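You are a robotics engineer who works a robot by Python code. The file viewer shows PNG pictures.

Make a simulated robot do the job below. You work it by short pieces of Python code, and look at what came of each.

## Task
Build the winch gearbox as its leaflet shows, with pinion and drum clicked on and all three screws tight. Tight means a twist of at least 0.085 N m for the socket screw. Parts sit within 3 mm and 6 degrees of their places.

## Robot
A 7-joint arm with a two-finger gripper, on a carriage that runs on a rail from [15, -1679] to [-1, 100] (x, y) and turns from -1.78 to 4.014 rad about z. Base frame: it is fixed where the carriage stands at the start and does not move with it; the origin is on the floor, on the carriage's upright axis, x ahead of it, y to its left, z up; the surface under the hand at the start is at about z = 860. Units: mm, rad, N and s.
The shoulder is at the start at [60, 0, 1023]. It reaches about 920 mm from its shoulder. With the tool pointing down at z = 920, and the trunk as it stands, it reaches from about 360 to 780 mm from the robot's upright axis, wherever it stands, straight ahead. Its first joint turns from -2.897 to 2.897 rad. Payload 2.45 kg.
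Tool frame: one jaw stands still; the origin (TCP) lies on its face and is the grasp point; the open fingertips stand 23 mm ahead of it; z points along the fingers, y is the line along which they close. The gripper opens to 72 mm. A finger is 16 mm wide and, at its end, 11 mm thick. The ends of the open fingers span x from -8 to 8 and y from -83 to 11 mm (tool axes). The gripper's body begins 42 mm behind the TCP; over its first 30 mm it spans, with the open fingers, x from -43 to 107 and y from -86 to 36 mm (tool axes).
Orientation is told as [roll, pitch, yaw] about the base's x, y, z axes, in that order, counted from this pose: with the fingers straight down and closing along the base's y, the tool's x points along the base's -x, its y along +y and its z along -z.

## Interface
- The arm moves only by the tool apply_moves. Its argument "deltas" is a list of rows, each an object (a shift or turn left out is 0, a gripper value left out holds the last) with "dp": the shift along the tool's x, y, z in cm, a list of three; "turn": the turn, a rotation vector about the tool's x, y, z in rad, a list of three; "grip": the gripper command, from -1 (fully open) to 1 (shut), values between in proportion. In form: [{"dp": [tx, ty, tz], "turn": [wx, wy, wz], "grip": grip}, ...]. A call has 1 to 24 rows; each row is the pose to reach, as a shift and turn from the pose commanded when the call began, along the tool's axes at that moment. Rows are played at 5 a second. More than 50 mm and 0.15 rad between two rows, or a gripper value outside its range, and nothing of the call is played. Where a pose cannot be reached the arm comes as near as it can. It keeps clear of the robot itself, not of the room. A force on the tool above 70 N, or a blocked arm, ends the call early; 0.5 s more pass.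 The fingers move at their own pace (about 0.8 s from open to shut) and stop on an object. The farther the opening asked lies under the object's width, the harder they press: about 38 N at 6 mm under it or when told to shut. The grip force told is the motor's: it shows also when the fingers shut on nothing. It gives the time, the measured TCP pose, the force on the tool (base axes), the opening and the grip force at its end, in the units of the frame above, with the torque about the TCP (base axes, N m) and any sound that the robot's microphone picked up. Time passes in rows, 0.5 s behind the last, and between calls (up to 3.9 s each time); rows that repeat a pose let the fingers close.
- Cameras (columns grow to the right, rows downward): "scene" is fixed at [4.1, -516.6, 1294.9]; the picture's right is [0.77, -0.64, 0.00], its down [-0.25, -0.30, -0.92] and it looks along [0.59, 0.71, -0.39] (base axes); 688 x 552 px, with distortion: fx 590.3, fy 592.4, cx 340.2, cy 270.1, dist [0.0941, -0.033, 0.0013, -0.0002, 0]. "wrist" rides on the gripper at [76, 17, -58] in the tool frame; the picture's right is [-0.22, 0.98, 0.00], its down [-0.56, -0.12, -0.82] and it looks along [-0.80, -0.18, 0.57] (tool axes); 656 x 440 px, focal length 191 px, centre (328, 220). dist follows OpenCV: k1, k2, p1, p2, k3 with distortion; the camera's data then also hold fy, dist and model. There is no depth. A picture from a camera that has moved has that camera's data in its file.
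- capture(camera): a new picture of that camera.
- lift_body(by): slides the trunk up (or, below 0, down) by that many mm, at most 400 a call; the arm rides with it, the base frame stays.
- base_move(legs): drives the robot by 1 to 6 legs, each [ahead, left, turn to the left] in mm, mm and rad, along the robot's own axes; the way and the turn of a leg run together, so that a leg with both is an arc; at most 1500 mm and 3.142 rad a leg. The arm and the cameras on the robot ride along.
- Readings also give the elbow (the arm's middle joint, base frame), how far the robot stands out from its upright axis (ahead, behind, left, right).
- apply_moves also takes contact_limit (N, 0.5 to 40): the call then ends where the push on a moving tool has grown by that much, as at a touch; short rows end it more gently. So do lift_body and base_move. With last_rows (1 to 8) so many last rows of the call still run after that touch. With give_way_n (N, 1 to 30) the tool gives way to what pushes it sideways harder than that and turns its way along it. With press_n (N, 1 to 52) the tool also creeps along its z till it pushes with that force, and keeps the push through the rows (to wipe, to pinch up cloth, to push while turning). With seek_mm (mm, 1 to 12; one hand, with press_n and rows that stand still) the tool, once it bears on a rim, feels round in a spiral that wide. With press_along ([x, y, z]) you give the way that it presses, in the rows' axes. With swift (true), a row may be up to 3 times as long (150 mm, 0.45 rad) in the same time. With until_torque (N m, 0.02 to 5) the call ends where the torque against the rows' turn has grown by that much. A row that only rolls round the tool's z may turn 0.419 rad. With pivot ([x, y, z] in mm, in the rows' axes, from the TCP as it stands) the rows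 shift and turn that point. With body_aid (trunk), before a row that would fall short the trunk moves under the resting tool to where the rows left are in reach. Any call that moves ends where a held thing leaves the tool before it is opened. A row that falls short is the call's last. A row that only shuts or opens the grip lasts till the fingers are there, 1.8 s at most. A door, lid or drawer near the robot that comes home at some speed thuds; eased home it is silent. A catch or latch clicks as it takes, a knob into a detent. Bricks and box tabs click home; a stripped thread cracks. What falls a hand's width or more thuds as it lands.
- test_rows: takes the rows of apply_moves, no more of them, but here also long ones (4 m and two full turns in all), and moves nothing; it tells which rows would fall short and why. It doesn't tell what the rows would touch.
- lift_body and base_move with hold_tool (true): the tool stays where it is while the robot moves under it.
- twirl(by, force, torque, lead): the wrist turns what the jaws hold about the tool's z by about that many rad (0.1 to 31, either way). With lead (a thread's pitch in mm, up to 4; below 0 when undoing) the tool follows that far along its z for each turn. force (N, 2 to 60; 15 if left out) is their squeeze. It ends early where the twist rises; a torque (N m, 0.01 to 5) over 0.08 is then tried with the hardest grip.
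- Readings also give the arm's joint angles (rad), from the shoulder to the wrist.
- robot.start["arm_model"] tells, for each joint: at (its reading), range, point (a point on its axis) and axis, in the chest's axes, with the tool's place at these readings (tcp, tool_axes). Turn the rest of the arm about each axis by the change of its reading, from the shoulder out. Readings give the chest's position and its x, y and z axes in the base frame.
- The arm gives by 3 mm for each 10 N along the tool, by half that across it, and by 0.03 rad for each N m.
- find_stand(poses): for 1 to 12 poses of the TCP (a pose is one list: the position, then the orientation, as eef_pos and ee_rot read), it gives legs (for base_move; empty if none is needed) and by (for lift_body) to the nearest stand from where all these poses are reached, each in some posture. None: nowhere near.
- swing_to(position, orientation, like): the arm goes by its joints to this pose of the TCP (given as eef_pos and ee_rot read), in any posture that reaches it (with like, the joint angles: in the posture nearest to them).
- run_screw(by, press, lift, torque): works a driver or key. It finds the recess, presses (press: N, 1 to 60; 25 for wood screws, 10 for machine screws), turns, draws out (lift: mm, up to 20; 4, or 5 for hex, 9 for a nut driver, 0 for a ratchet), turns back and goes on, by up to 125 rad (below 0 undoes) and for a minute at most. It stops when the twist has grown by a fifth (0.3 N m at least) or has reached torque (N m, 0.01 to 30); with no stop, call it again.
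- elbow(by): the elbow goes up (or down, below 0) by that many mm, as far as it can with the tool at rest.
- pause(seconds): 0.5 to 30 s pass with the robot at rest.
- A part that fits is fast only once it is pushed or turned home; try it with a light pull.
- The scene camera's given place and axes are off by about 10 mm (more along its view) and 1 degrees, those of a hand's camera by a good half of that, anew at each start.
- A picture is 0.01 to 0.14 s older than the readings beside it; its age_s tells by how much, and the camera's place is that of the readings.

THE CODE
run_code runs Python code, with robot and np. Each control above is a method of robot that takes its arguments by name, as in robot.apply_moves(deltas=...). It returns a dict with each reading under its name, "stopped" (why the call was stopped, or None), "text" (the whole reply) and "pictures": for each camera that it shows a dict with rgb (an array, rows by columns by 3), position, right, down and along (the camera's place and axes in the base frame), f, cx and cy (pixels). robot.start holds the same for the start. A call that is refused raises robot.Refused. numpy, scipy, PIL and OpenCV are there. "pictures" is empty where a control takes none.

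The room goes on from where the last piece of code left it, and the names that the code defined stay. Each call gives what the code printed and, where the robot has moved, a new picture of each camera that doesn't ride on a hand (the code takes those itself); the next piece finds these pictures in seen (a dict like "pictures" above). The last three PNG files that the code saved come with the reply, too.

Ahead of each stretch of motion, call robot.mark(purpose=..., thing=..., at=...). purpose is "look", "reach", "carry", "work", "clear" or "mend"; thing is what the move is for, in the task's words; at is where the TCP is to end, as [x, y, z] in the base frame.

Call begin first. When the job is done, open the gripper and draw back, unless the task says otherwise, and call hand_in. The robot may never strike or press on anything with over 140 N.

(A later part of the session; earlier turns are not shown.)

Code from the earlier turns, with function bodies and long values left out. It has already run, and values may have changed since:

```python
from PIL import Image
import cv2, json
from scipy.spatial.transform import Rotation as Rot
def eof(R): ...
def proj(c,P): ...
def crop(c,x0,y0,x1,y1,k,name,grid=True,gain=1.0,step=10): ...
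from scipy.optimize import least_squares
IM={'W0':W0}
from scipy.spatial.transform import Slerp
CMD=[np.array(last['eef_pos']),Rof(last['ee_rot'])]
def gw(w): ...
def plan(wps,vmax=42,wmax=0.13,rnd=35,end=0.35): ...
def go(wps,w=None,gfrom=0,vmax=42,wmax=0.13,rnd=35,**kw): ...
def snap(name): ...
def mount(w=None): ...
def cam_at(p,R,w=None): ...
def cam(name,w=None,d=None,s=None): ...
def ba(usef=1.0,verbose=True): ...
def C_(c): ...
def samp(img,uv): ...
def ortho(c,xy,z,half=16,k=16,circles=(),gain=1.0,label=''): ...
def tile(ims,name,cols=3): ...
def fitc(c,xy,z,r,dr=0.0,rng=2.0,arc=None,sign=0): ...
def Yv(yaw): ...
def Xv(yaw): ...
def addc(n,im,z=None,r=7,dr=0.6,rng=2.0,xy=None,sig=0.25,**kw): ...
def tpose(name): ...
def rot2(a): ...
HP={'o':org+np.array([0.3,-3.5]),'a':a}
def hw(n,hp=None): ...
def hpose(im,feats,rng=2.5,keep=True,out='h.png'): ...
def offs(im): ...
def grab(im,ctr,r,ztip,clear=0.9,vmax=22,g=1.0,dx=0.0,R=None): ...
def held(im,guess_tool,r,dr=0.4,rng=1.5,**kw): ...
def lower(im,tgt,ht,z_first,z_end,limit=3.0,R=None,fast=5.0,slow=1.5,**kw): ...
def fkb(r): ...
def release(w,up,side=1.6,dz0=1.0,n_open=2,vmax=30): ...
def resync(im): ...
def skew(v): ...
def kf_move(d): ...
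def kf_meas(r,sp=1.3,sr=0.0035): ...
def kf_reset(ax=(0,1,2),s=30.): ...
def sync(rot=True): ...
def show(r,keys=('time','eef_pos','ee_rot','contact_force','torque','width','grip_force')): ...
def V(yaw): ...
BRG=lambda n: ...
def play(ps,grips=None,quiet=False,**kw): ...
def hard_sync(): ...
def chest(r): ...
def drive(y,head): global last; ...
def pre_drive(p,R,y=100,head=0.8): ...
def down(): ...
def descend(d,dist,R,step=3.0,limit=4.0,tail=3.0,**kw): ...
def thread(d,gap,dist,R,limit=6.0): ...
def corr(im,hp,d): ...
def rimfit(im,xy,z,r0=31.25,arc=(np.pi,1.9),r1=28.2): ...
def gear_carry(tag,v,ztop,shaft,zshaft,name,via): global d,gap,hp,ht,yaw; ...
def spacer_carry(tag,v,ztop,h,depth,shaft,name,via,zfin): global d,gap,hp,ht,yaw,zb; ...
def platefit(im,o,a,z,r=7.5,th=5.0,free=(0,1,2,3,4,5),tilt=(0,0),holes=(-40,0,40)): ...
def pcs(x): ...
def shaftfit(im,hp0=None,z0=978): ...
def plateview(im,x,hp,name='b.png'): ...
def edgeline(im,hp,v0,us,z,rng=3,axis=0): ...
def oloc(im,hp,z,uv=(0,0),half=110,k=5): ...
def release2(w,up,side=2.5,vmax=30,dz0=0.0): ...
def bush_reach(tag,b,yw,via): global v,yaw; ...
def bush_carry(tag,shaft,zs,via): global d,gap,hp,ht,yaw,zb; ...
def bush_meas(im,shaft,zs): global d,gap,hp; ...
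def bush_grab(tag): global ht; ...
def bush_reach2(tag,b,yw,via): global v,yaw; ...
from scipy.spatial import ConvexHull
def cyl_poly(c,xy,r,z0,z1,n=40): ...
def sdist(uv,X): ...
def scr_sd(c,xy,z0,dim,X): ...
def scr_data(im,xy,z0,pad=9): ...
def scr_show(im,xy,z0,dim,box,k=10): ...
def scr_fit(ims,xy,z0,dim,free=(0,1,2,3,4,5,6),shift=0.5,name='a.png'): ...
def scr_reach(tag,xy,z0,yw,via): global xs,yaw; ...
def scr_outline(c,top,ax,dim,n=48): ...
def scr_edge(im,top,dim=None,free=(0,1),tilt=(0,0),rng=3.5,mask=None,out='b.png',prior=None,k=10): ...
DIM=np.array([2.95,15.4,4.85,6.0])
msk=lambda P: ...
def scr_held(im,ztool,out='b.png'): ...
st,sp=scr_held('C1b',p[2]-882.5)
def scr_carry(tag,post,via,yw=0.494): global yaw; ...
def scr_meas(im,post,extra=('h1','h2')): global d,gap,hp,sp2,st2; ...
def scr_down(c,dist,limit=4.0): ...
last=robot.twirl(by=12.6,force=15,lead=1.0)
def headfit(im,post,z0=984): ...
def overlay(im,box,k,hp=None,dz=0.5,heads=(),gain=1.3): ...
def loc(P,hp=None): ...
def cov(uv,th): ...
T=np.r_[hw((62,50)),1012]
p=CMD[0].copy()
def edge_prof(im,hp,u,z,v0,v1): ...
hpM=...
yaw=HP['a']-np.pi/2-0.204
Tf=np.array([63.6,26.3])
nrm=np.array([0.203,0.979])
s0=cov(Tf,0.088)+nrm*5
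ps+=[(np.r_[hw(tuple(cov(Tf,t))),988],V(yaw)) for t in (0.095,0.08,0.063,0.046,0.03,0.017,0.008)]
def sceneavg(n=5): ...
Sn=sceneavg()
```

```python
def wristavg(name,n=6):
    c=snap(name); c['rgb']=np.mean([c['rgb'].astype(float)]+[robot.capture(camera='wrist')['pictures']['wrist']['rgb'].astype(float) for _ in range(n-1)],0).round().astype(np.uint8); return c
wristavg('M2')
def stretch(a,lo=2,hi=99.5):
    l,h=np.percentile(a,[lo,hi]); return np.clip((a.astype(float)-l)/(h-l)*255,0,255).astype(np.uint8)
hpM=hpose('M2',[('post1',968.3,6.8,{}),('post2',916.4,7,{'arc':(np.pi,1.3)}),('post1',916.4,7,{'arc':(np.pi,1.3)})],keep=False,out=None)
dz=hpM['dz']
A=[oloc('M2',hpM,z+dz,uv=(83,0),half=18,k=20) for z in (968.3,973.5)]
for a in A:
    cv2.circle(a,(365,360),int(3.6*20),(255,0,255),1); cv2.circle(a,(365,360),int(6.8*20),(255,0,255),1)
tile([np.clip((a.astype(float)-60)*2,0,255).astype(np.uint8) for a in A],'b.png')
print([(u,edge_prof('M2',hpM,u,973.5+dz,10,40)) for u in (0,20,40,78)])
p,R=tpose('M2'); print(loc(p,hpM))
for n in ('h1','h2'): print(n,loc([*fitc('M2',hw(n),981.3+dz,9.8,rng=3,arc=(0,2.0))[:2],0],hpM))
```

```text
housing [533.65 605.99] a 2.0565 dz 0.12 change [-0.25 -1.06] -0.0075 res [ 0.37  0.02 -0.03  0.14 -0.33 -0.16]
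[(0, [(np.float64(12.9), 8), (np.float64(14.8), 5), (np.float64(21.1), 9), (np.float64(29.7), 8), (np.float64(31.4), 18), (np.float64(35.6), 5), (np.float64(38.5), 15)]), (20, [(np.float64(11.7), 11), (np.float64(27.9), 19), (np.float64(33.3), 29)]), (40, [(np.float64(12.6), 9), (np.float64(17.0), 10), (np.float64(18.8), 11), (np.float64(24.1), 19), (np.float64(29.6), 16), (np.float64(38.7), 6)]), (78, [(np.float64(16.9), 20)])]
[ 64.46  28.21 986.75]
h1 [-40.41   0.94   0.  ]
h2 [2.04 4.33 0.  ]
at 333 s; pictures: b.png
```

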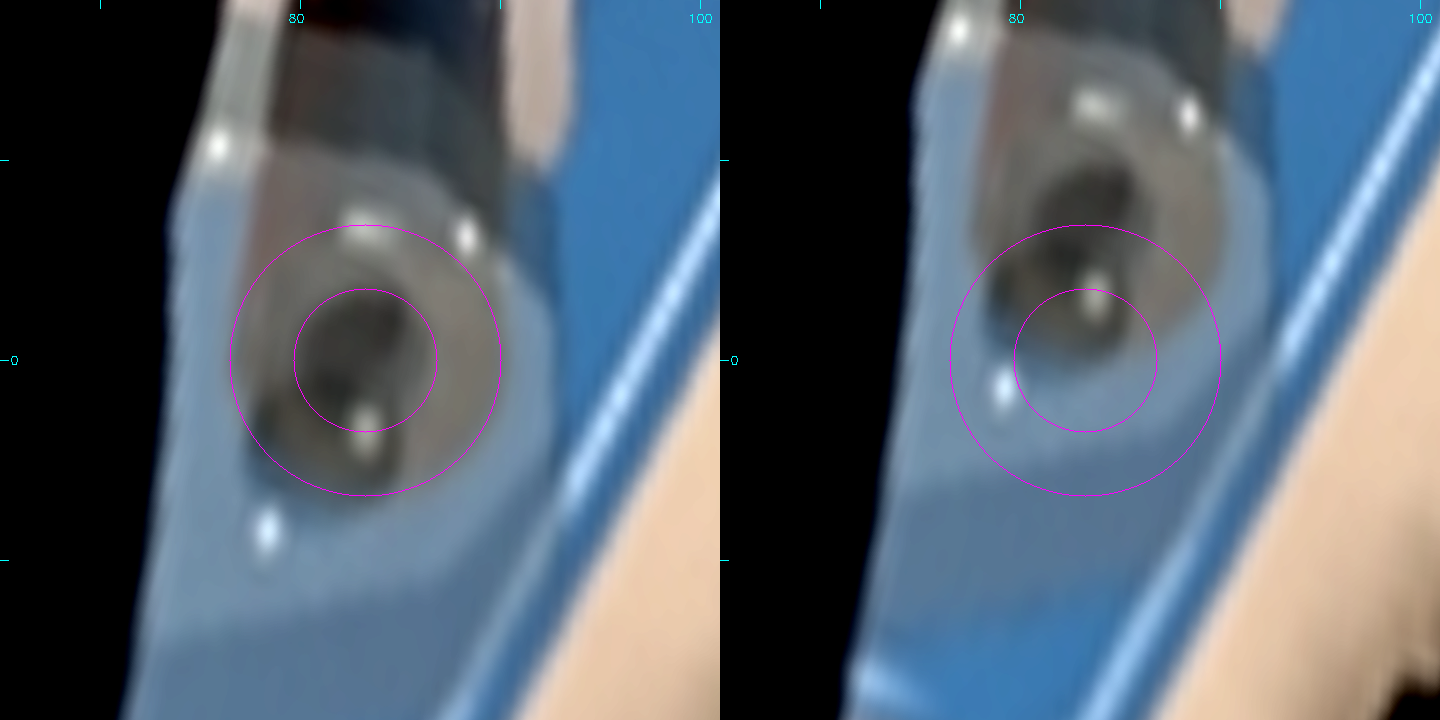

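```python
Rh=rot2(HP['a']); dd=Rh@(-nrm*1.55+np.array([0.98,-0.2])*0.9); p=CMD[0].copy()
play([(p+np.r_[dd*s,0],V(yaw)) for s in (0.4,0.8,1.0)],contact_limit=6)
def covchk(im,us=(0,20,40,78)):
    global hpM
    hpM=hpose(im,[('post1',968.3,6.8,{}),('post2',916.4,7,{'arc':(np.pi,1.3)}),('post1',916.4,7,{'arc':(np.pi,1.3)})],keep=False,out=None); dz=hpM['dz']
    A=[oloc(im,hpM,z+dz,uv=(83,0),half=18,k=20) for z in (968.3,973.5)]
    for a in A: cv2.circle(a,(365,360),int(3.6*20),(255,0,255),1); cv2.circle(a,(365,360),int(6.8*20),(255,0,255),1)
    tile([np.clip((a.astype(float)-60)*2,0,255).astype(np.uint8) for a in A],'b.png')
    print([(u,round(31.3-0.207*u,1),[(float(a),b) for a,b in edge_prof(im,hpM,u,973.5+dz,27-0.207*u,36-0.207*u)]) for u in us]); print(loc(tpose(im)[0],hpM))
wristavg('M3'); covchk('M3')
```

```text
time=333.8  eef_pos=[480.1, 651.1, 987.0]  ee_rot=[0.0, -0.002, 0.295]  contact_force=[-1.1, 0.1, 0.9]  torque=[-0.03, -0.02, 0.02]  width=0.0  grip_force=29.0 | stopped: None
   aim [480.79 650.96 987.77] meas-aim [-0.69  0.14 -0.77] cmd [480.63 650.94 987.61] rot mrad [-0.04 -0.3 ]
housing [533.49 605.94] a 2.0583 dz 0.09 change [-0.41 -1.11] -0.0057 res [ 0.55  0.08 -0.05  0.2  -0.5  -0.27]
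[(0, 31.3, [(30.4, 23), (34.3, 7)]), (20, 27.2, [(26.5, 18)]), (40, 23.0, [(22.5, 20)]), (78, 15.2, [(14.6, 17)])]
[ 64.39  26.15 987.05]
at 334 s; pictures: scene, b.png
```

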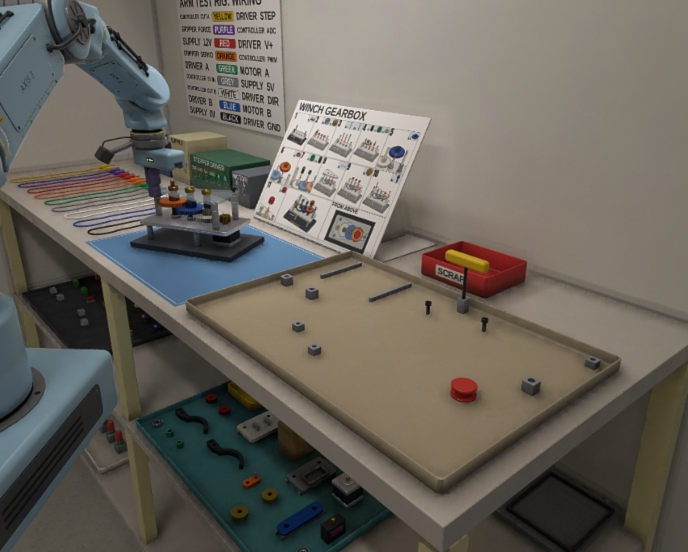

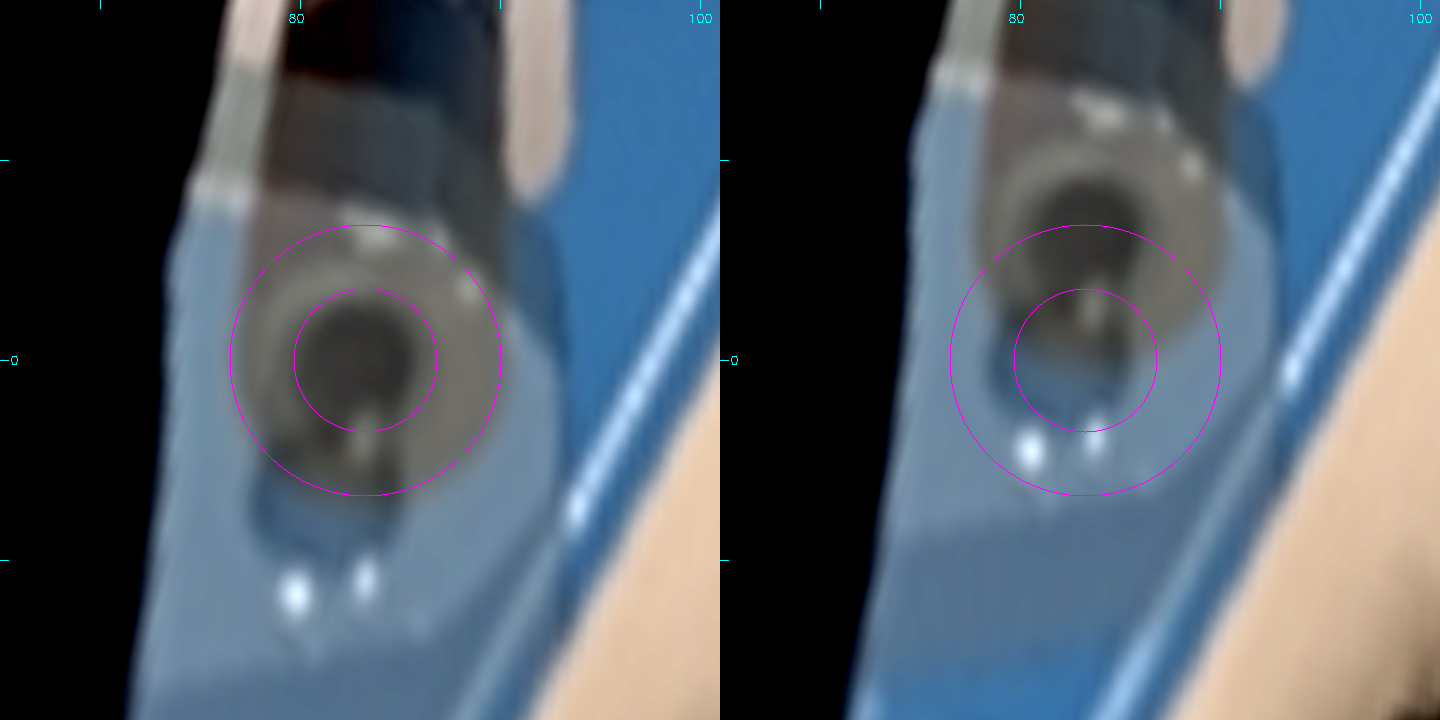

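```python
Sn=sceneavg(8)
def keyov(im,box,k,K,gain=1.3):
    c=C_(im); x0,y0,x1,y1=box; a=crop(c,x0,y0,x1,y1,k,None,gain=gain)
    e=np.array([np.cos(K['a']),np.sin(K['a']),0]); n=np.array([-e[1],e[0],0]); o=np.array([*K['o'],K['z']])
    C=[o+e*i*K['L']/2+n*j*K['w']/2+np.array([0,0,l*K['h']/2]) for i in(-1,1) for j in(-1,1) for l in(-1,1)]
    px=lambda P:tuple(((proj(c,np.array([P]))[0]-[x0,y0]+.5)*k).astype(int))
    for i in range(8):
        for b in (1,2,4):
            if i&b==0: cv2.line(a,px(C[i]),px(C[i|b]),(255,0,255),1)
    cv2.line(a,px(o),px([*K['o'],865]),(0,255,0),1); return a
K={'o':np.array([710.,28.]),'z':950,'a':np.pi/2,'L':76,'w':16,'h':16}
vis=[]
for n in IM:
    q=proj(cam(n),np.array([[710,28,950.],[710,28,880]])); c=cam(n); dep=(np.array([710,28,950])-c['position'])@np.array(c['along'])
    if dep>0 and 0<q[0,0]<656 and 0<q[0,1]<440: vis.append((n,q[0].round(),round(dep)))
print(vis)
tile([keyov(Sn,(430,235,510,325),8,K),keyov('U3a',(540,130,656,320),4,K),keyov('U3b',(540,150,656,420),3,K)],'a.png')
```

```text
[('W0', array([415., 181.]), 409), ('W1', array([ 51., 123.]), 302), ('H3', array([273., 310.]), 549), ('H4', array([270., 332.]), 515), ('H5', array([311., 332.]), 521), ('H6', array([315., 331.]), 510), ('H7', array([316., 307.]), 543), ('B1a', array([353., 341.]), 375), ('B1b', array([356., 358.]), 358), ('B1c', array([330., 325.]), 629), ('B1d', array([329., 335.]), 612), ('B1e', array([330., 336.]), 612), ('B1f', array([330., 337.]), 610), ('B1g', array([329., 316.]), 645), ('B3c', array([325., 333.]), 548), ('B3d', array([325., 335.]), 544), ('B3e', array([325., 311.]), 578), ('Pa', array([505., 332.]), 312), ('Pb', array([460., 358.]), 334), ('S1a', array([ 36., 271.]), 192), ('S1b', array([  2., 308.]), 170), ('S2a', array([115.,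 273.]), 198), ('S2b', array([ 93., 309.]), 178), ('S3a', array([582., 230.]), 160), ('S3b', array([621., 272.]), 139), ('K1a', array([293., 320.]), 230), ('K1b', array([290., 350.]), 212), ('G1a', array([310., 331.]), 290), ('G1b', array([311., 355.]), 274), ('BLa', array([ 71., 317.]), 210), ('BLb', array([ 49., 351.]), 192), ('ORa', array([358., 318.]), 219), ('ORb', array([361., 349.]), 201), ('G2a', array([383., 337.]), 346), ('G2b', array([387., 358.]), 326), ('K2a', array([490., 320.]), 252), ('K2b', array([503., 353.]), 234), ('Cc', array([321., 308.]), 626), ('Cd', array([320., 318.]), 608), ('Ce', array([322., 318.]), 608), ('Cf', array([322., 318.]), 608), ('Cg', array([321., 303.]), 636), ('U1a', array([153., 324.]), 220), ('U1b', array([141., 355.]), 202), ('U2a', array([264., 333.]), 319), ('U2b', array([261., 357.]), 299)]
at 334 s; pictures: a.png
```

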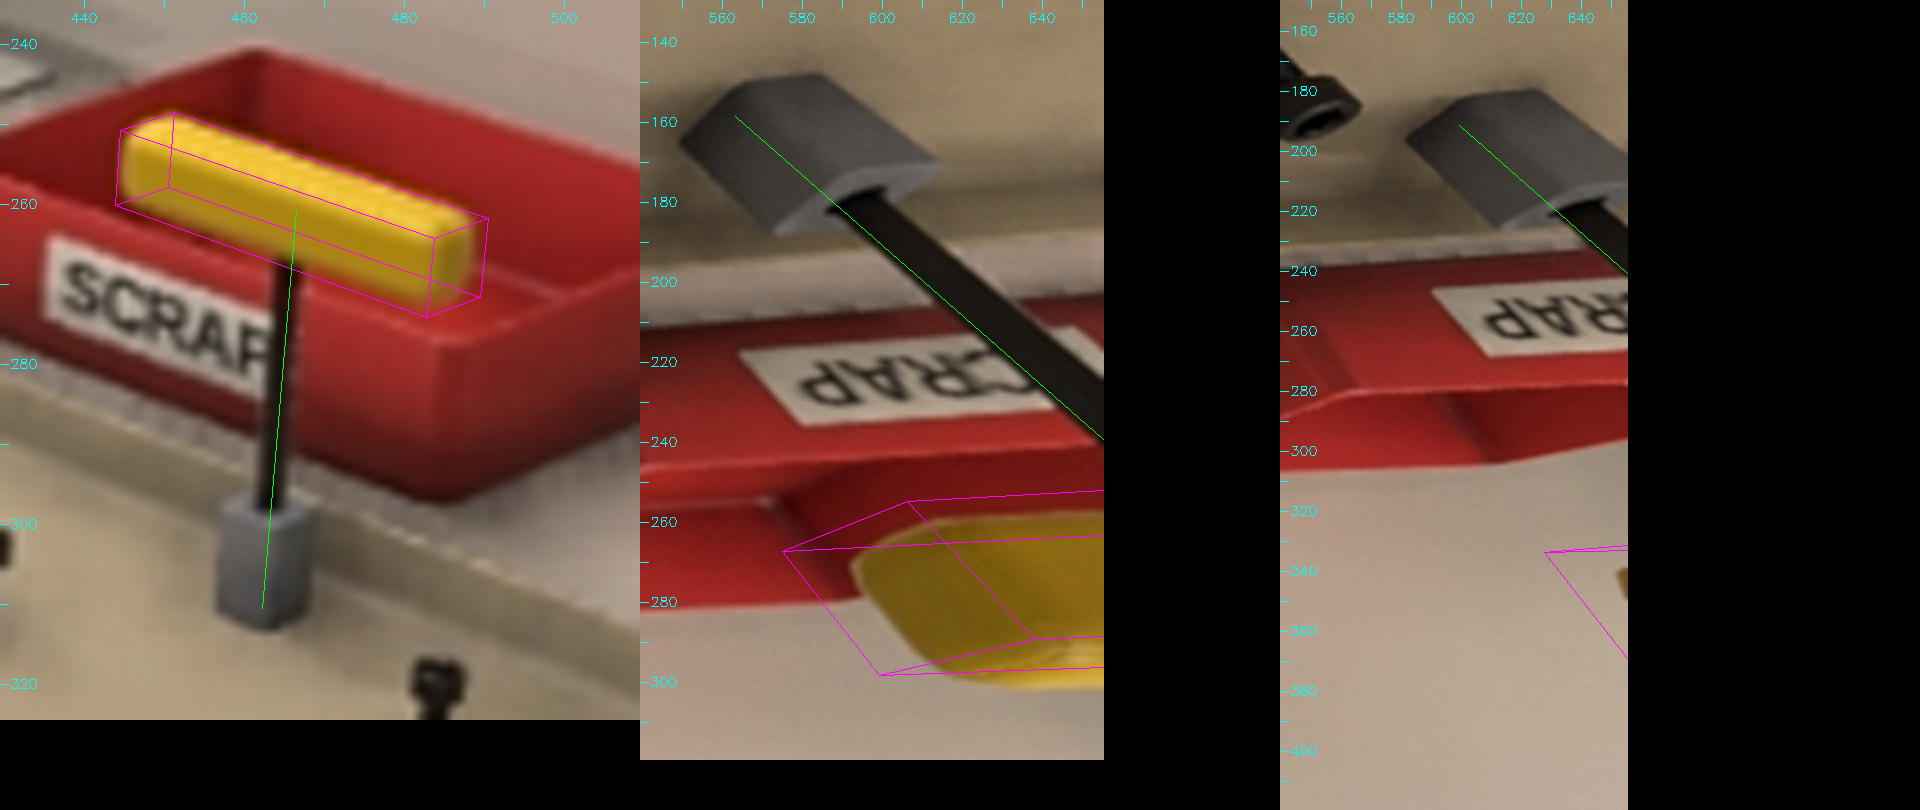

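```python
def ymask(im,box):
    c=C_(im); x0,y0,x1,y1=box; a=c['rgb'][y0:y1,x0:x1].astype(float); s=(a[...,1]-a[...,2])/(a[...,1]+8); return np.clip((s-0.32)/0.3,0,1)
def keypts(x,rr=3.0):
    o=x[:3]; a,L,w,h=x[3:7]; e=np.array([np.cos(a),np.sin(a),x[7]]); n=np.array([-e[1],e[0],0]); up=np.array([0,0,1.])
    rs=np.random.RandomState(0); sph=rs.randn(120,3); sph/=np.linalg.norm(sph,axis=1)[:,None]
    sg=np.sign(sph); P=sg*(np.array([L,w,h])/2-rr)+sph*rr; return o+P[:,:1]*e+P[:,1:2]*n+P[:,2:]*up
views=[Sn,'S3a','S3b','S1a','S2a','U3a','W0','W1']; x=np.array([710,30,951,np.pi/2,72,15,15,0]); D=[]
for im in views:
    c=C_(im); uv=proj(c,keypts(x)); H_,W_=c['rgb'].shape[:2]; x0,y0=np.maximum(uv.min(0)-8,0).astype(int); x1,y1=np.minimum(uv.max(0)+8,[W_,H_]).astype(int)
    Y,X=np.mgrid[y0:y1,x0:x1]; D.append((c,np.c_[X.ravel(),Y.ravel()].astype(float),ymask(im,(x0,y0,x1,y1)).ravel(),(x0,y0,x1,y1)))
def kov(c,box,x,k):
    a=crop(c,*box,k,None,gain=1.3,grid=False); uv=proj(c,keypts(x)); h=ConvexHull(uv); cv2.polylines(a,[((uv[h.vertices]-box[:2]+.5)*k).astype(np.int32)],True,(255,0,255),1); return a
tile([kov(c,np.array(b),x,max(2,int(420/max(b[2]-b[0],b[3]-b[1])))) for c,_,_,b in D],'a.png',4)
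```

```text
at 334 s; pictures: a.png
```

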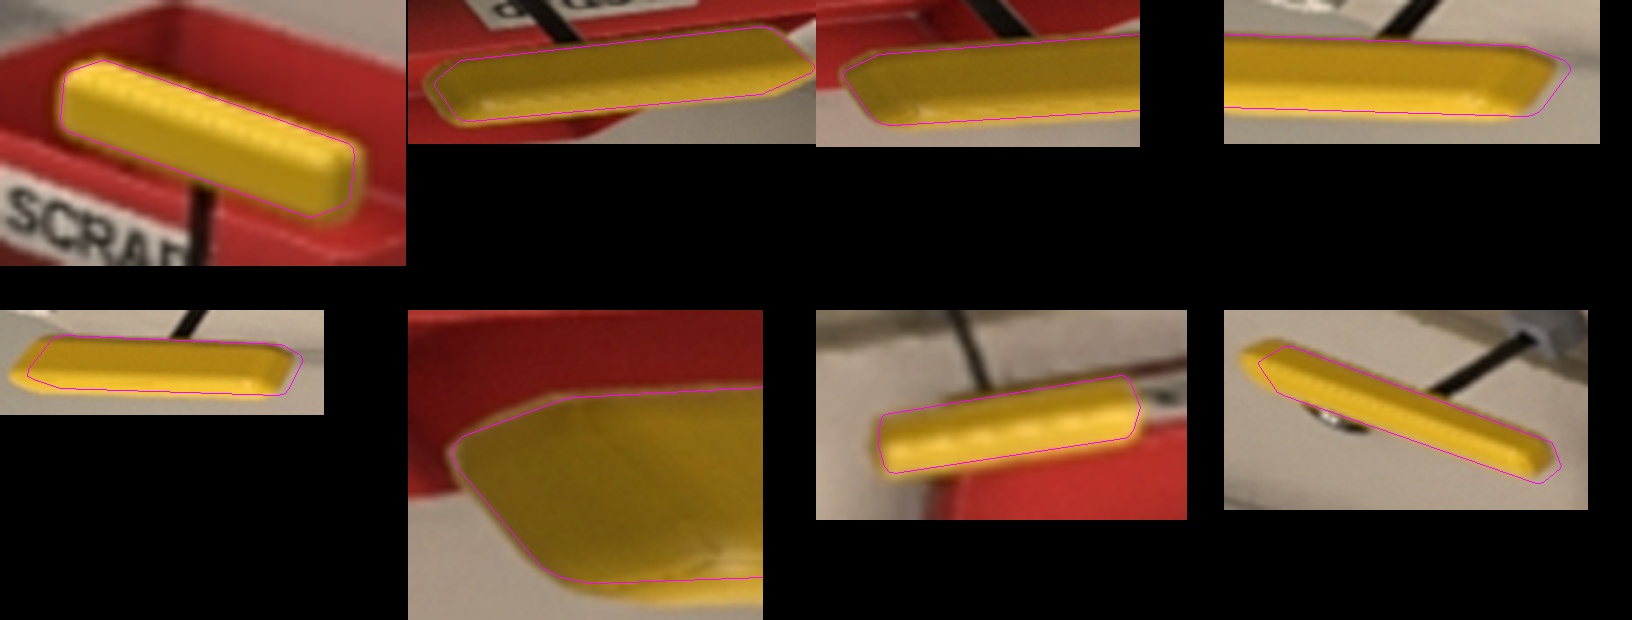

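```python
def keyfit(D,x,free,sh=1.0):
    n=len(free); x=x.copy()
    def res(y,s):
        q=x.copy(); q[free]=y[:n]; P=keypts(q); out=[]
        for j,(c,X,a,_) in enumerate(D):
            sd=sdist(proj(c,P),X+y[n+2*j:n+2*j+2]); out.append((1/(1+np.exp(np.clip(sd/s,-30,30)))-a))
        return np.r_[np.concatenate(out),y[n:]*2/sh]
    y=np.r_[x[free],np.zeros(2*len(D))]
    for s in (1.2,0.5): y=least_squares(res,y,args=(s,),loss='soft_l1',f_scale=0.5,x_scale=[0.02 if f in(3,7) else 1 for f in free]+[1]*(2*len(D)),max_nfev=25).x
    x[free]=y[:n]; print('key',x,'shifts',y[n:].round(1)); return x
KX=keyfit(D,x,[0,1,2,3,4,5,6,7])
tile([kov(c,np.array(b),KX,max(2,int(420/max(b[2]-b[0],b[3]-b[1])))) for c,_,_,b in D],'a.png',4)
def VT(yaw,t): return V(yaw)@Rot.from_rotvec([0,t,0]).as_matrix()
def body_gap(P,R):
    """least distance from the key's handle to the hand's box"""
    e=np.array([np.cos(KX[3]),np.sin(KX[3]),0]); Q=np.concatenate([keypts(KX*[1,1,1,1,s,1,1,1]) for s in (0.2,0.4,0.6,0.8,1)]); q=(Q-P)@R
    lo=np.array([-43,-86,-300]); hi=np.array([107,36,-42]); return np.linalg.norm(np.maximum(np.maximum(lo-q,q-hi),0),axis=1).min()
print(VT(0,0.3)[:,2])
for nm,xy in (('sc1',(657,55.8)),('sc2',(679.3,-35.9))):
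    for yw in (-0.2,0.2,0.5):
        o=[]
        for t in (0,0.15,0.25,0.35):
            R=VT(yw,-t); P=np.r_[xy,880.3]+R[:,1]*6-R[:,2]*23; o.append(round(body_gap(P,R),1))
        print(nm,yw,o)
x1=scr_edge('S3a',(657,55.8,886.6),free=(0,1),rng=4,out='b.png')
```

```text
key [707.67  28.23 952.18   1.59  72.64  14.86  16.37   0.  ] shifts [-0.  -0.1  2.6 -0.2 -0.   0.9 -0.4 -0.   0.2 -0.2 -0.2  0.  -0.3 -0.8
  0.5  0.1]
[-0.3   0.   -0.96]
sc1 -0.2 [np.float64(0.0), np.float64(8.7), np.float64(15.5), np.float64(22.6)]
sc1 0.2 [np.float64(0.0), np.float64(0.0), np.float64(6.0), np.float64(12.8)]
sc1 0.5 [np.float64(0.0), np.float64(0.0), np.float64(0.0), np.float64(0.0)]
sc2 -0.2 [np.float64(0.0), np.float64(0.0), np.float64(0.0), np.float64(0.0)]
sc2 0.2 [np.float64(0.0), np.float64(0.0), np.float64(2.5), np.float64(9.2)]
sc2 0.5 [np.float64(0.0), np.float64(1.6), np.float64(8.5), np.float64(15.4)]
S3a top [659.32  56.22 886.6 ] tip [659.32  56.22 865.2 ] dim [ 2.95 15.4   4.85  6.  ] rms 0.17 97
at 334 s; pictures: a.png, b.png
```

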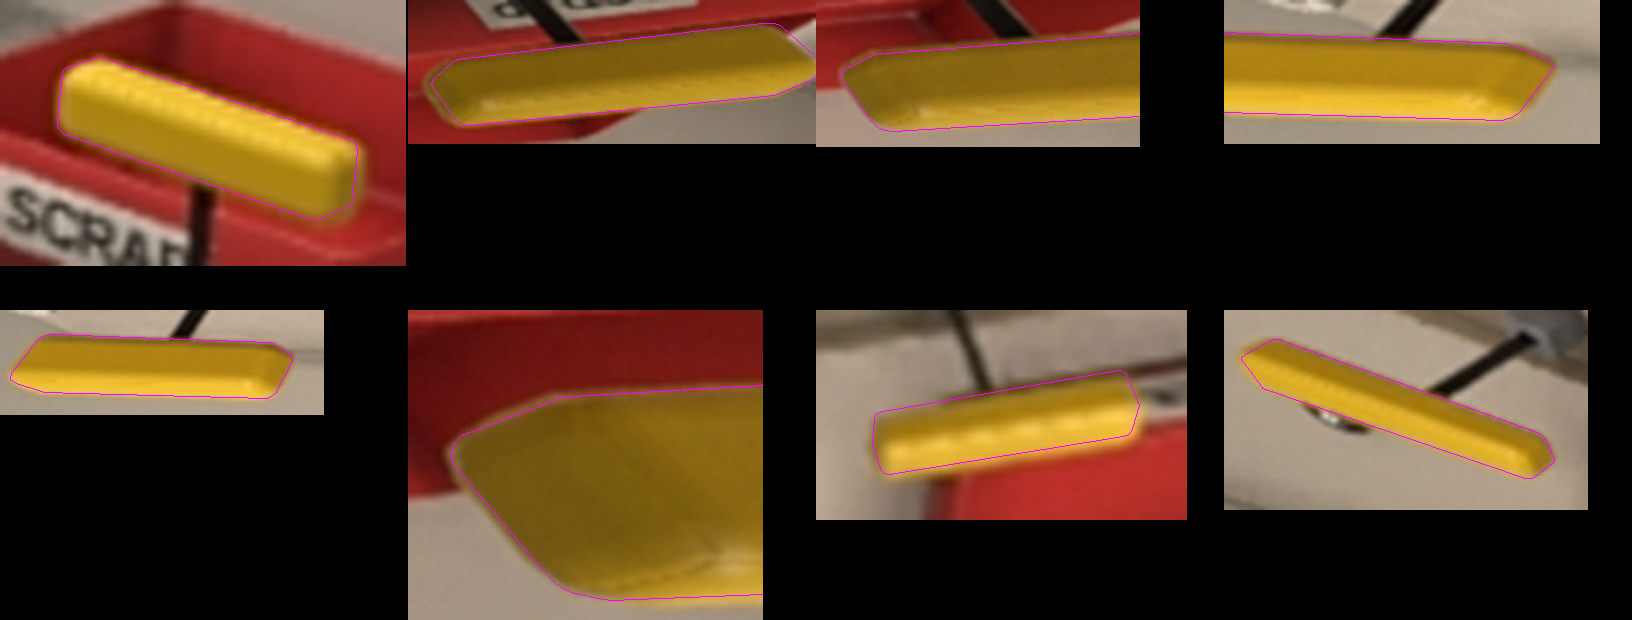

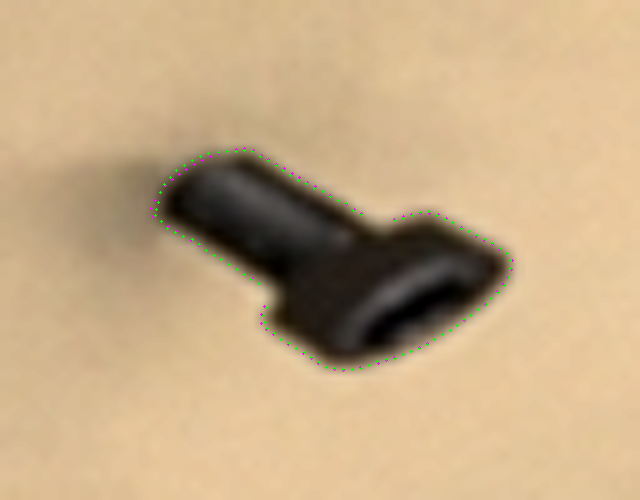

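```python
p=CMD[0].copy(); bk=np.r_[Rh@nrm,0]
robot.mark(purpose='clear',thing='cover',at=(p+bk*5+[0,0,46]).tolist())
play([(p+bk*2,V(yaw)),(p+bk*4+[0,0,3],V(yaw)),(p+bk*5+[0,0,18],V(yaw)),(p+bk*5+[0,0,38],V(yaw)),(p+bk*5+[0,0,46],V(yaw))],[None,None,gw(19),gw(19),gw(19)])
wristavg('M4',3)
def scr_reach2(tag,xy,yw,t,via):
    global yaw,tilt
    yaw=yw; tilt=t; R=VT(yw,-t); T=np.r_[xy,886.6+9]+R[:,1]*8.5-R[:,2]*23
    print('gap',body_gap(T,R),body_gap(T-[0,0,15.5],R))
    robot.mark(purpose='reach',thing='screw',at=[T[0],T[1],T[2]-15.5])
    go(via+[([T[0]-5,T[1]+3,T[2]+48],R),(T,R)],w=19,gfrom=0.1,vmax=46,wmax=0.14,rnd=30)
    c=wristavg(tag+'a',3); crop(c,0,0,656,440,2,'a.png',step=20)
    top,tip,dm,a=scr_edge(tag+'a',(*xy,886.6),free=(0,1),rng=4.5,out='b.png'); p,R=tpose(tag+'a'); print(R.T@(top-p),offs(tag+'a')); return top
top=scr_reach2('C2',(657.8,56.0),-0.12,0.2,[([510,520,1040],VT(0.22,-0.04)),([615,160,1015],VT(-0.06,-0.18))])
crop(IM['M4'],178,90,428,250,5,'c.png',gain=1.2)
```

```text
time=335.4  eef_pos=[476.1, 648.0, 1032.0]  ee_rot=[0.0, -0.002, 0.295]  contact_force=[-0.5, -0.8, -1.0]  torque=[0.04, 0.01, -0.01]  width=18.6  grip_force=0.2 | stopped: None
   aim [ 475.84  649.52 1033.61] meas-aim [ 0.26 -1.52 -1.61] cmd [ 475.84  649.23 1033.34] rot mrad [-0.04 -0.3 ]
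gap 15.156442035247174 12.4345904272351
time=339.3  eef_pos=[655.7, 65.7, 917.5]  ee_rot=[0.002, -0.202, -0.116]  contact_force=[-0.2, 0.4, 0.5]  torque=[-0.03, 0.01, 0.0]  width=18.6  grip_force=0.0 | stopped: None
   aim [654.28  64.99 918.14] meas-aim [ 1.42  0.71 -0.64] cmd [654.91  65.22 917.89] rot mrad [   0.44 -200.22]
C2a top [658.45  56.75 886.6 ] tip [658.45  56.75 865.2 ] dim [ 2.95 15.4   4.85  6.  ] rms 0.18 97
[ 2.3  -7.55 30.77] [ 0.49 -0.59 -0.67]
at 339 s; pictures: scene, a.png, b.png, c.png
```

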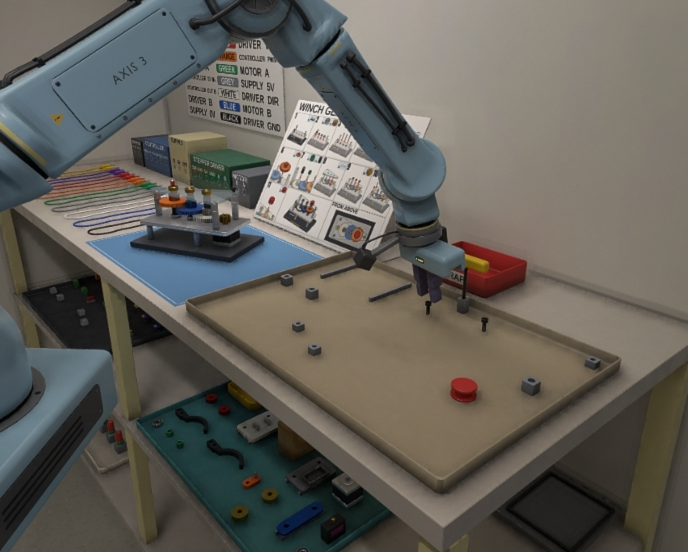

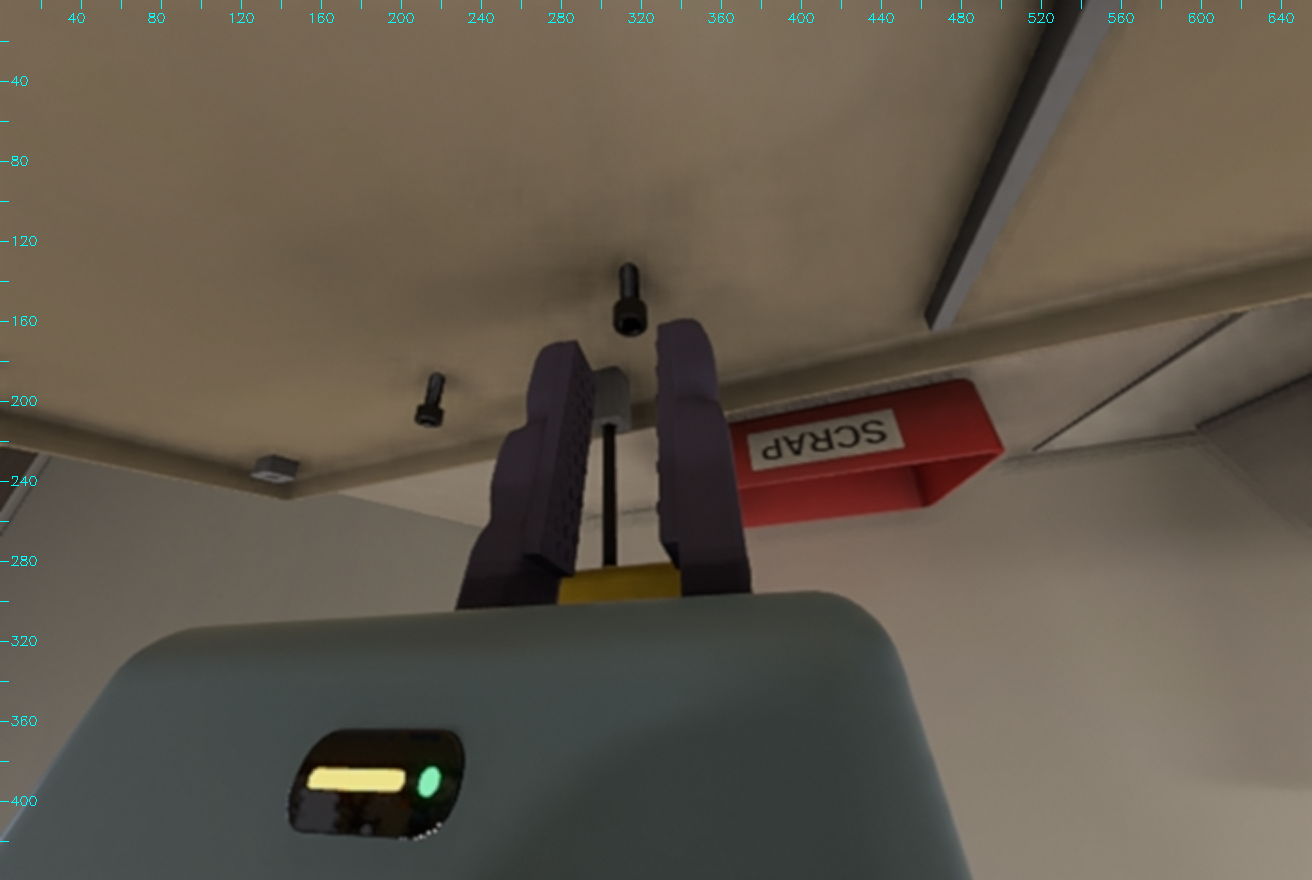

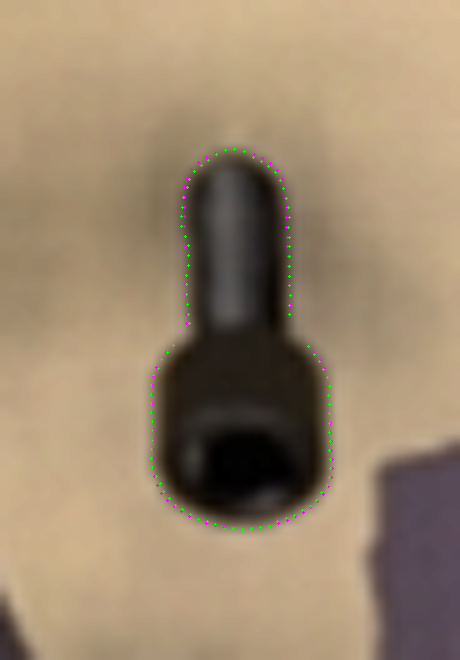

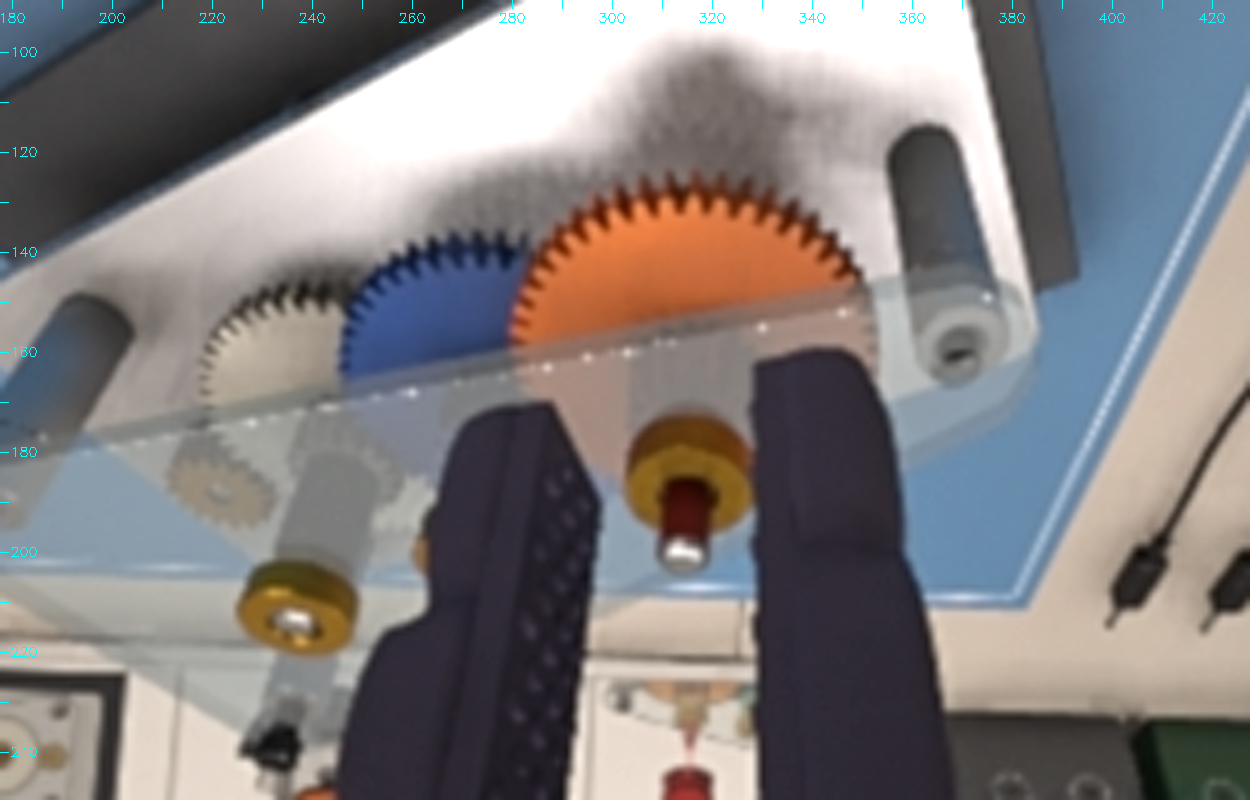

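```python
def scr_grab(tag,top):
    global st,sp
    grab(tag+'a',top[:2],5.0,879.6,clear=1.2,R=VT(yaw,-tilt),vmax=12)
    wristavg(tag+'b',3); p,R=tpose(tag+'b'); print(p,offs(tag+'b')); assert 7<last['width']<10.5
    g=p+R@np.array([0,-4.4,16.]); g=g+(886.6-g[2])*np.array([0,0,1])
    t_,tip,dm,a=scr_edge(tag+'b',g,free=(0,1,3,4),mask=msk,rng=3,out='b.png',prior=[5,5,5,1.5,1.5,1,1,1,1])
    st,sp=R.T@(t_-p),R.T@(tip-p); print('tool: top',st,'tip',sp)
def scr_held(im,ztool=None,out='b.png'):
    p,R=tpose(im); g=p+R@st
    top,tip,dm,a=scr_edge(im,g,free=(0,1,3,4),mask=msk,rng=2.5,out=out,prior=[5,5,5,1.5,1.5,1,1,1,1])
    print('tool: top',R.T@(top-p),'tip',R.T@(tip-p)); return R.T@(top-p),R.T@(tip-p)
scr_grab('C2',top)
```

```text
time=341.3  eef_pos=[655.9, 62.6, 903.6]  ee_rot=[0.0, -0.202, -0.116]  contact_force=[-0.2, 0.6, -0.3]  torque=[0.0, 0.0, -0.02]  width=8.5  grip_force=37.1 | stopped: None
   > mean force: [-0.51, -0.06, 0.59]
   aim [654.05  63.09 902.81] meas-aim [ 1.85 -0.49  0.79] cmd [654.59  63.07 903.02] rot mrad [  -0.16 -200.31]
[655.86  62.58 903.12] [ 1.27 -0.48  0.09]
C2b top [663.24  57.34 886.6 ] tip [661.59  56.02 865.3 ] dim [ 2.95 15.4   4.85  6.  ] rms 0.23 50
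tool: top [-4.48 -4.38 17.76] tip [ 1.22 -5.92 38.33]
at 341 s; pictures: scene, b.png
```

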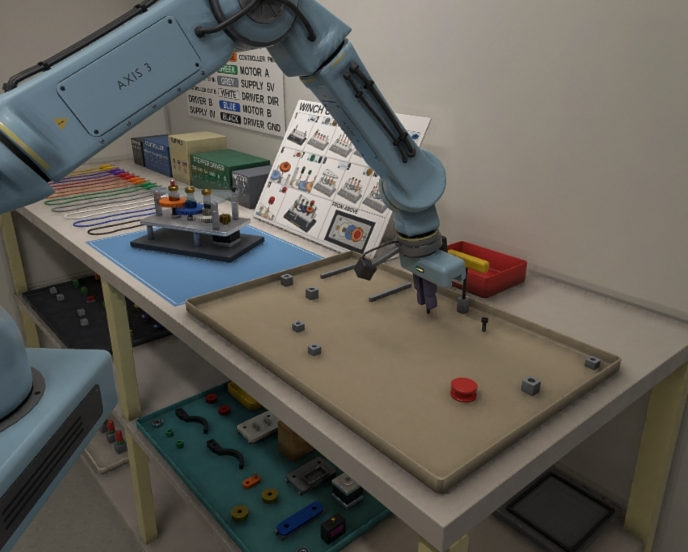

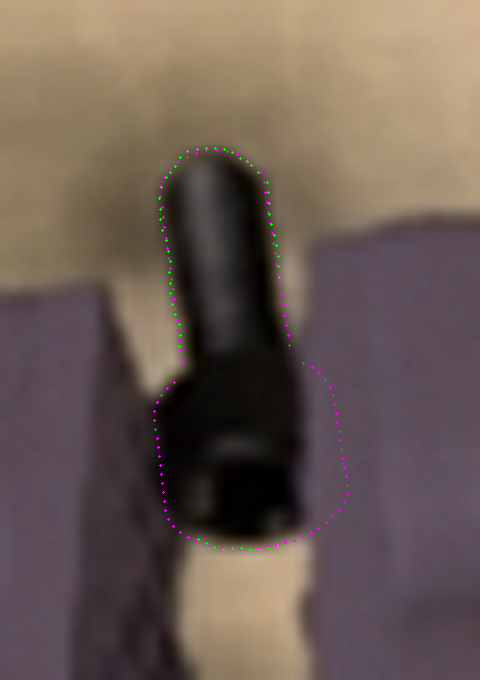

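```python
for im in ('C2a','C2b'):
    scr_edge(im,(679.3,-35.9,886.6),free=(0,1),rng=4,out=None)
t_,tip,dm,a=scr_edge('C2b',(662,57,886.6),free=(0,1,2,3,4),mask=msk,rng=3,out=None,prior=[5,5,5,3,3,1,1,1,1])
tile([ortho('C2a',(660,56),865.2,25,14,[(658.45,56.75,2.6)],gain=1.5),ortho('C2b',(660,56),865.2,25,14,[(658.45,56.75,2.6)],gain=1.5)],'b.png')
Sn=sceneavg(8); 
def s_show(Sn,xy,z0,box):
    return scr_show(Sn,xy,z0,DIM,box,k=14)
tile([s_show(Sn,(657.8,56),865.2,(408,280,448,325)),s_show(cam('S'),(657.8,56),865.2,(408,280,448,325)),crop(IM['C2b'],295,135,350,200,10,None,gain=3)],'a.png')
```

```text
C2a top [679.3  -36.09 886.6 ] tip [679.3  -36.09 865.2 ] dim [ 2.95 15.4   4.85  6.  ] rms 0.18 103
C2b top [680.99 -37.12 886.6 ] tip [680.99 -37.12 865.2 ] dim [ 2.95 15.4   4.85  6.  ] rms 0.20 104
C2b top [660.56  58.29 888.12] tip [660.28  56.51 866.8 ] dim [ 2.95 15.4   4.85  6.  ] rms 0.17 50
at 341 s; pictures: b.png, a.png
```

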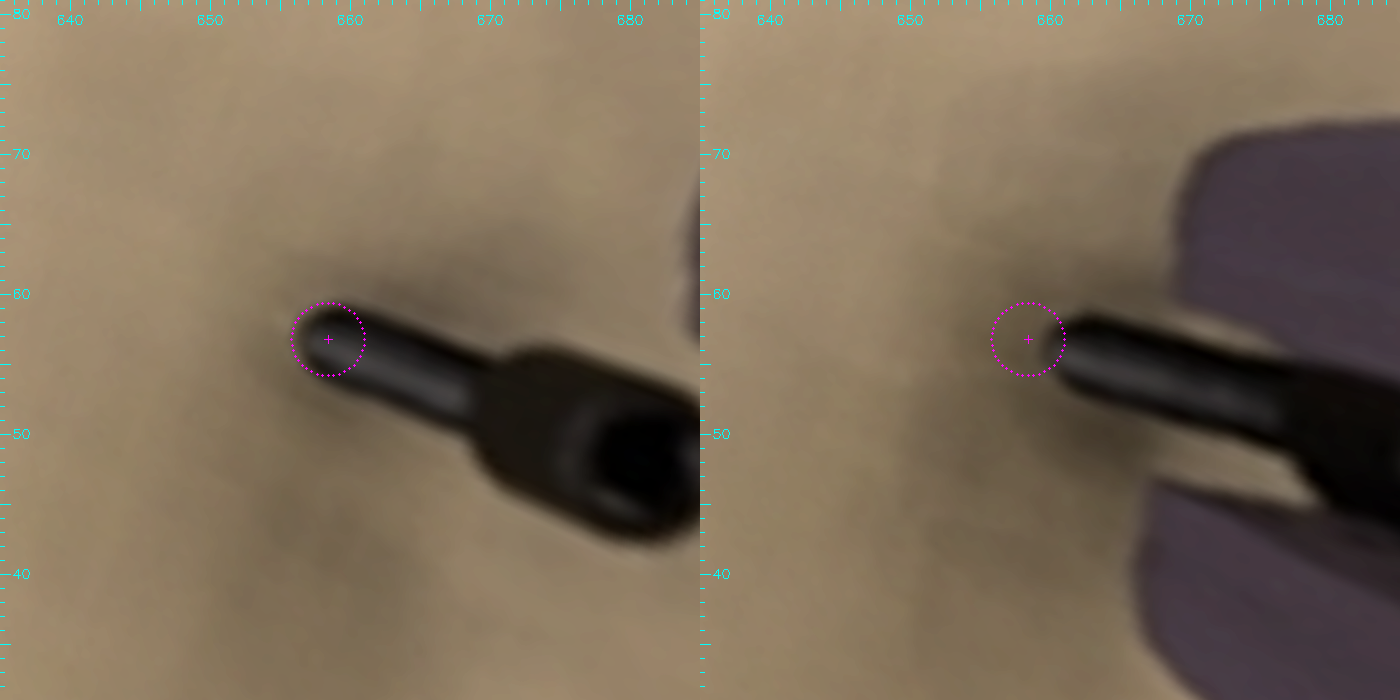

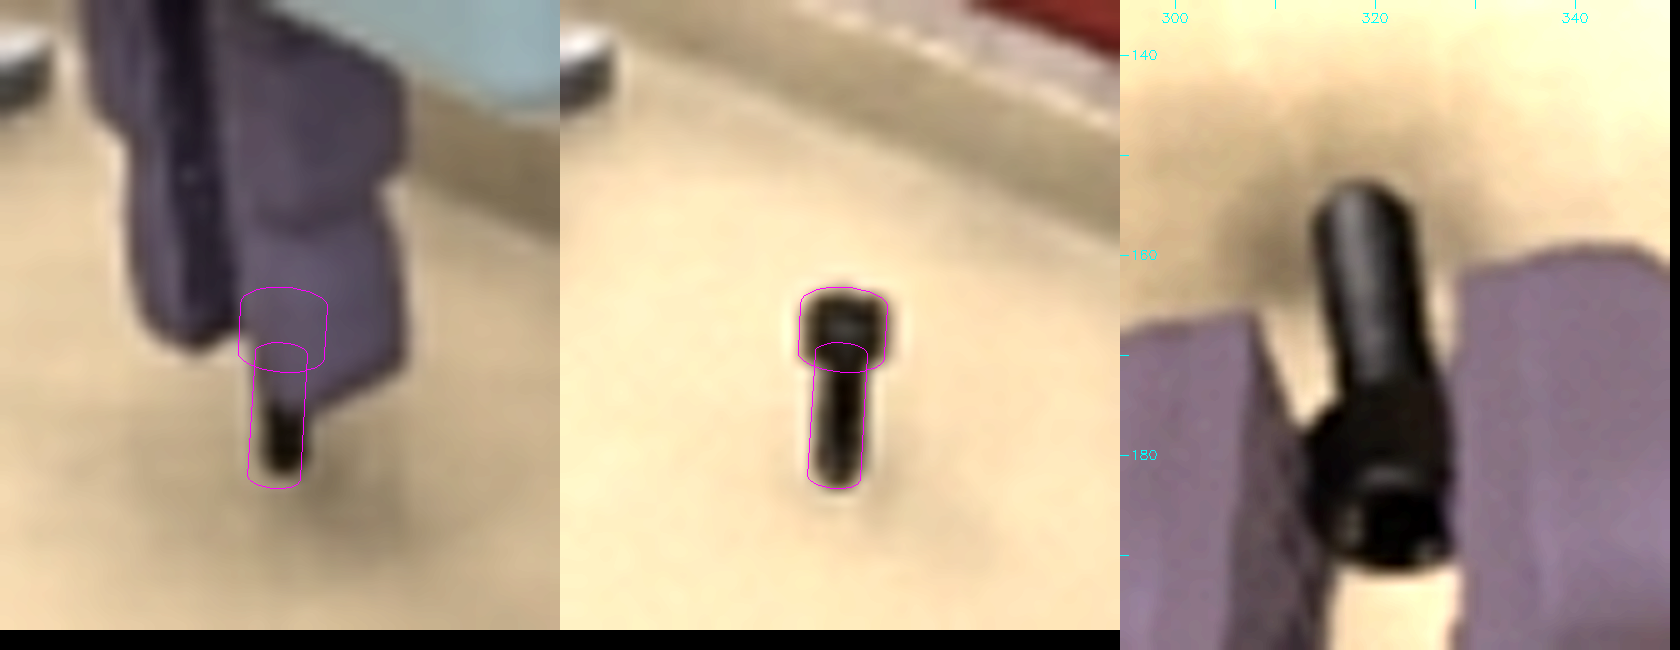

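```python
p,R=tpose('C2b'); st,sp=R.T@(t_-p),R.T@(tip-p); print(st,sp)
def plumb(R,st,sp):
    ax=R@(sp-st); ax/=np.linalg.norm(ax); w=np.cross(ax,[0,0,-1.]); return Rot.from_rotvec(w/np.linalg.norm(w)*np.arcsin(np.linalg.norm(w))).as_matrix()@R
def scr_carry2(tag,post,via,yw=0.494):
    global yaw,RS
    R0=CMD[1].copy(); yaw=yw; RS=plumb(VT(yw,-tilt),st,sp); t=np.r_[hw(post),974+9]-RS@sp; print(eof(RS),t)
    robot.mark(purpose='carry',thing='screw',at=[t[0],t[1],t[2]-20])
    p=CMD[0].copy(); Rm=lambda s:Slerp([0,1],Rot.from_matrix([R0,RS]))(s).as_matrix()
    go([(p+[-6,2,55],R0)]+[(q,Rm(s)) for q,s in via]+[([t[0],t[1],max(t[2]+18,1042)],RS),(t,RS)],vmax=44,rnd=22)
    c=wristavg(tag+'c',3); crop(c,0,0,656,440,2,'a.png',step=20)
    crop(c,280,110,360,210,8,'c.png',gain=1.3)
scr_carry2('C2','post1',[([610,170,1035],0.2),([490,600,1050],0.95)])
```

```text
[-2.07 -3.75 15.72] [ 2.25 -5.58 36.59]
[ 0.09 -0.2   0.48] [ 488.73  680.06 1019.64]
time=345.6  eef_pos=[487.7, 679.5, 1020.9]  ee_rot=[0.09, -0.208, 0.476]  contact_force=[-0.2, 0.8, -0.2]  torque=[-0.01, -0.02, 0.0]  width=8.5  grip_force=38.2 | stopped: None
   aim [ 488.73  680.06 1019.64] meas-aim [-1.03 -0.56  1.26] cmd [ 488.57  679.97 1019.87] rot mrad [  87.93 -203.86]
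at 346 s; pictures: scene, a.png, c.png
```

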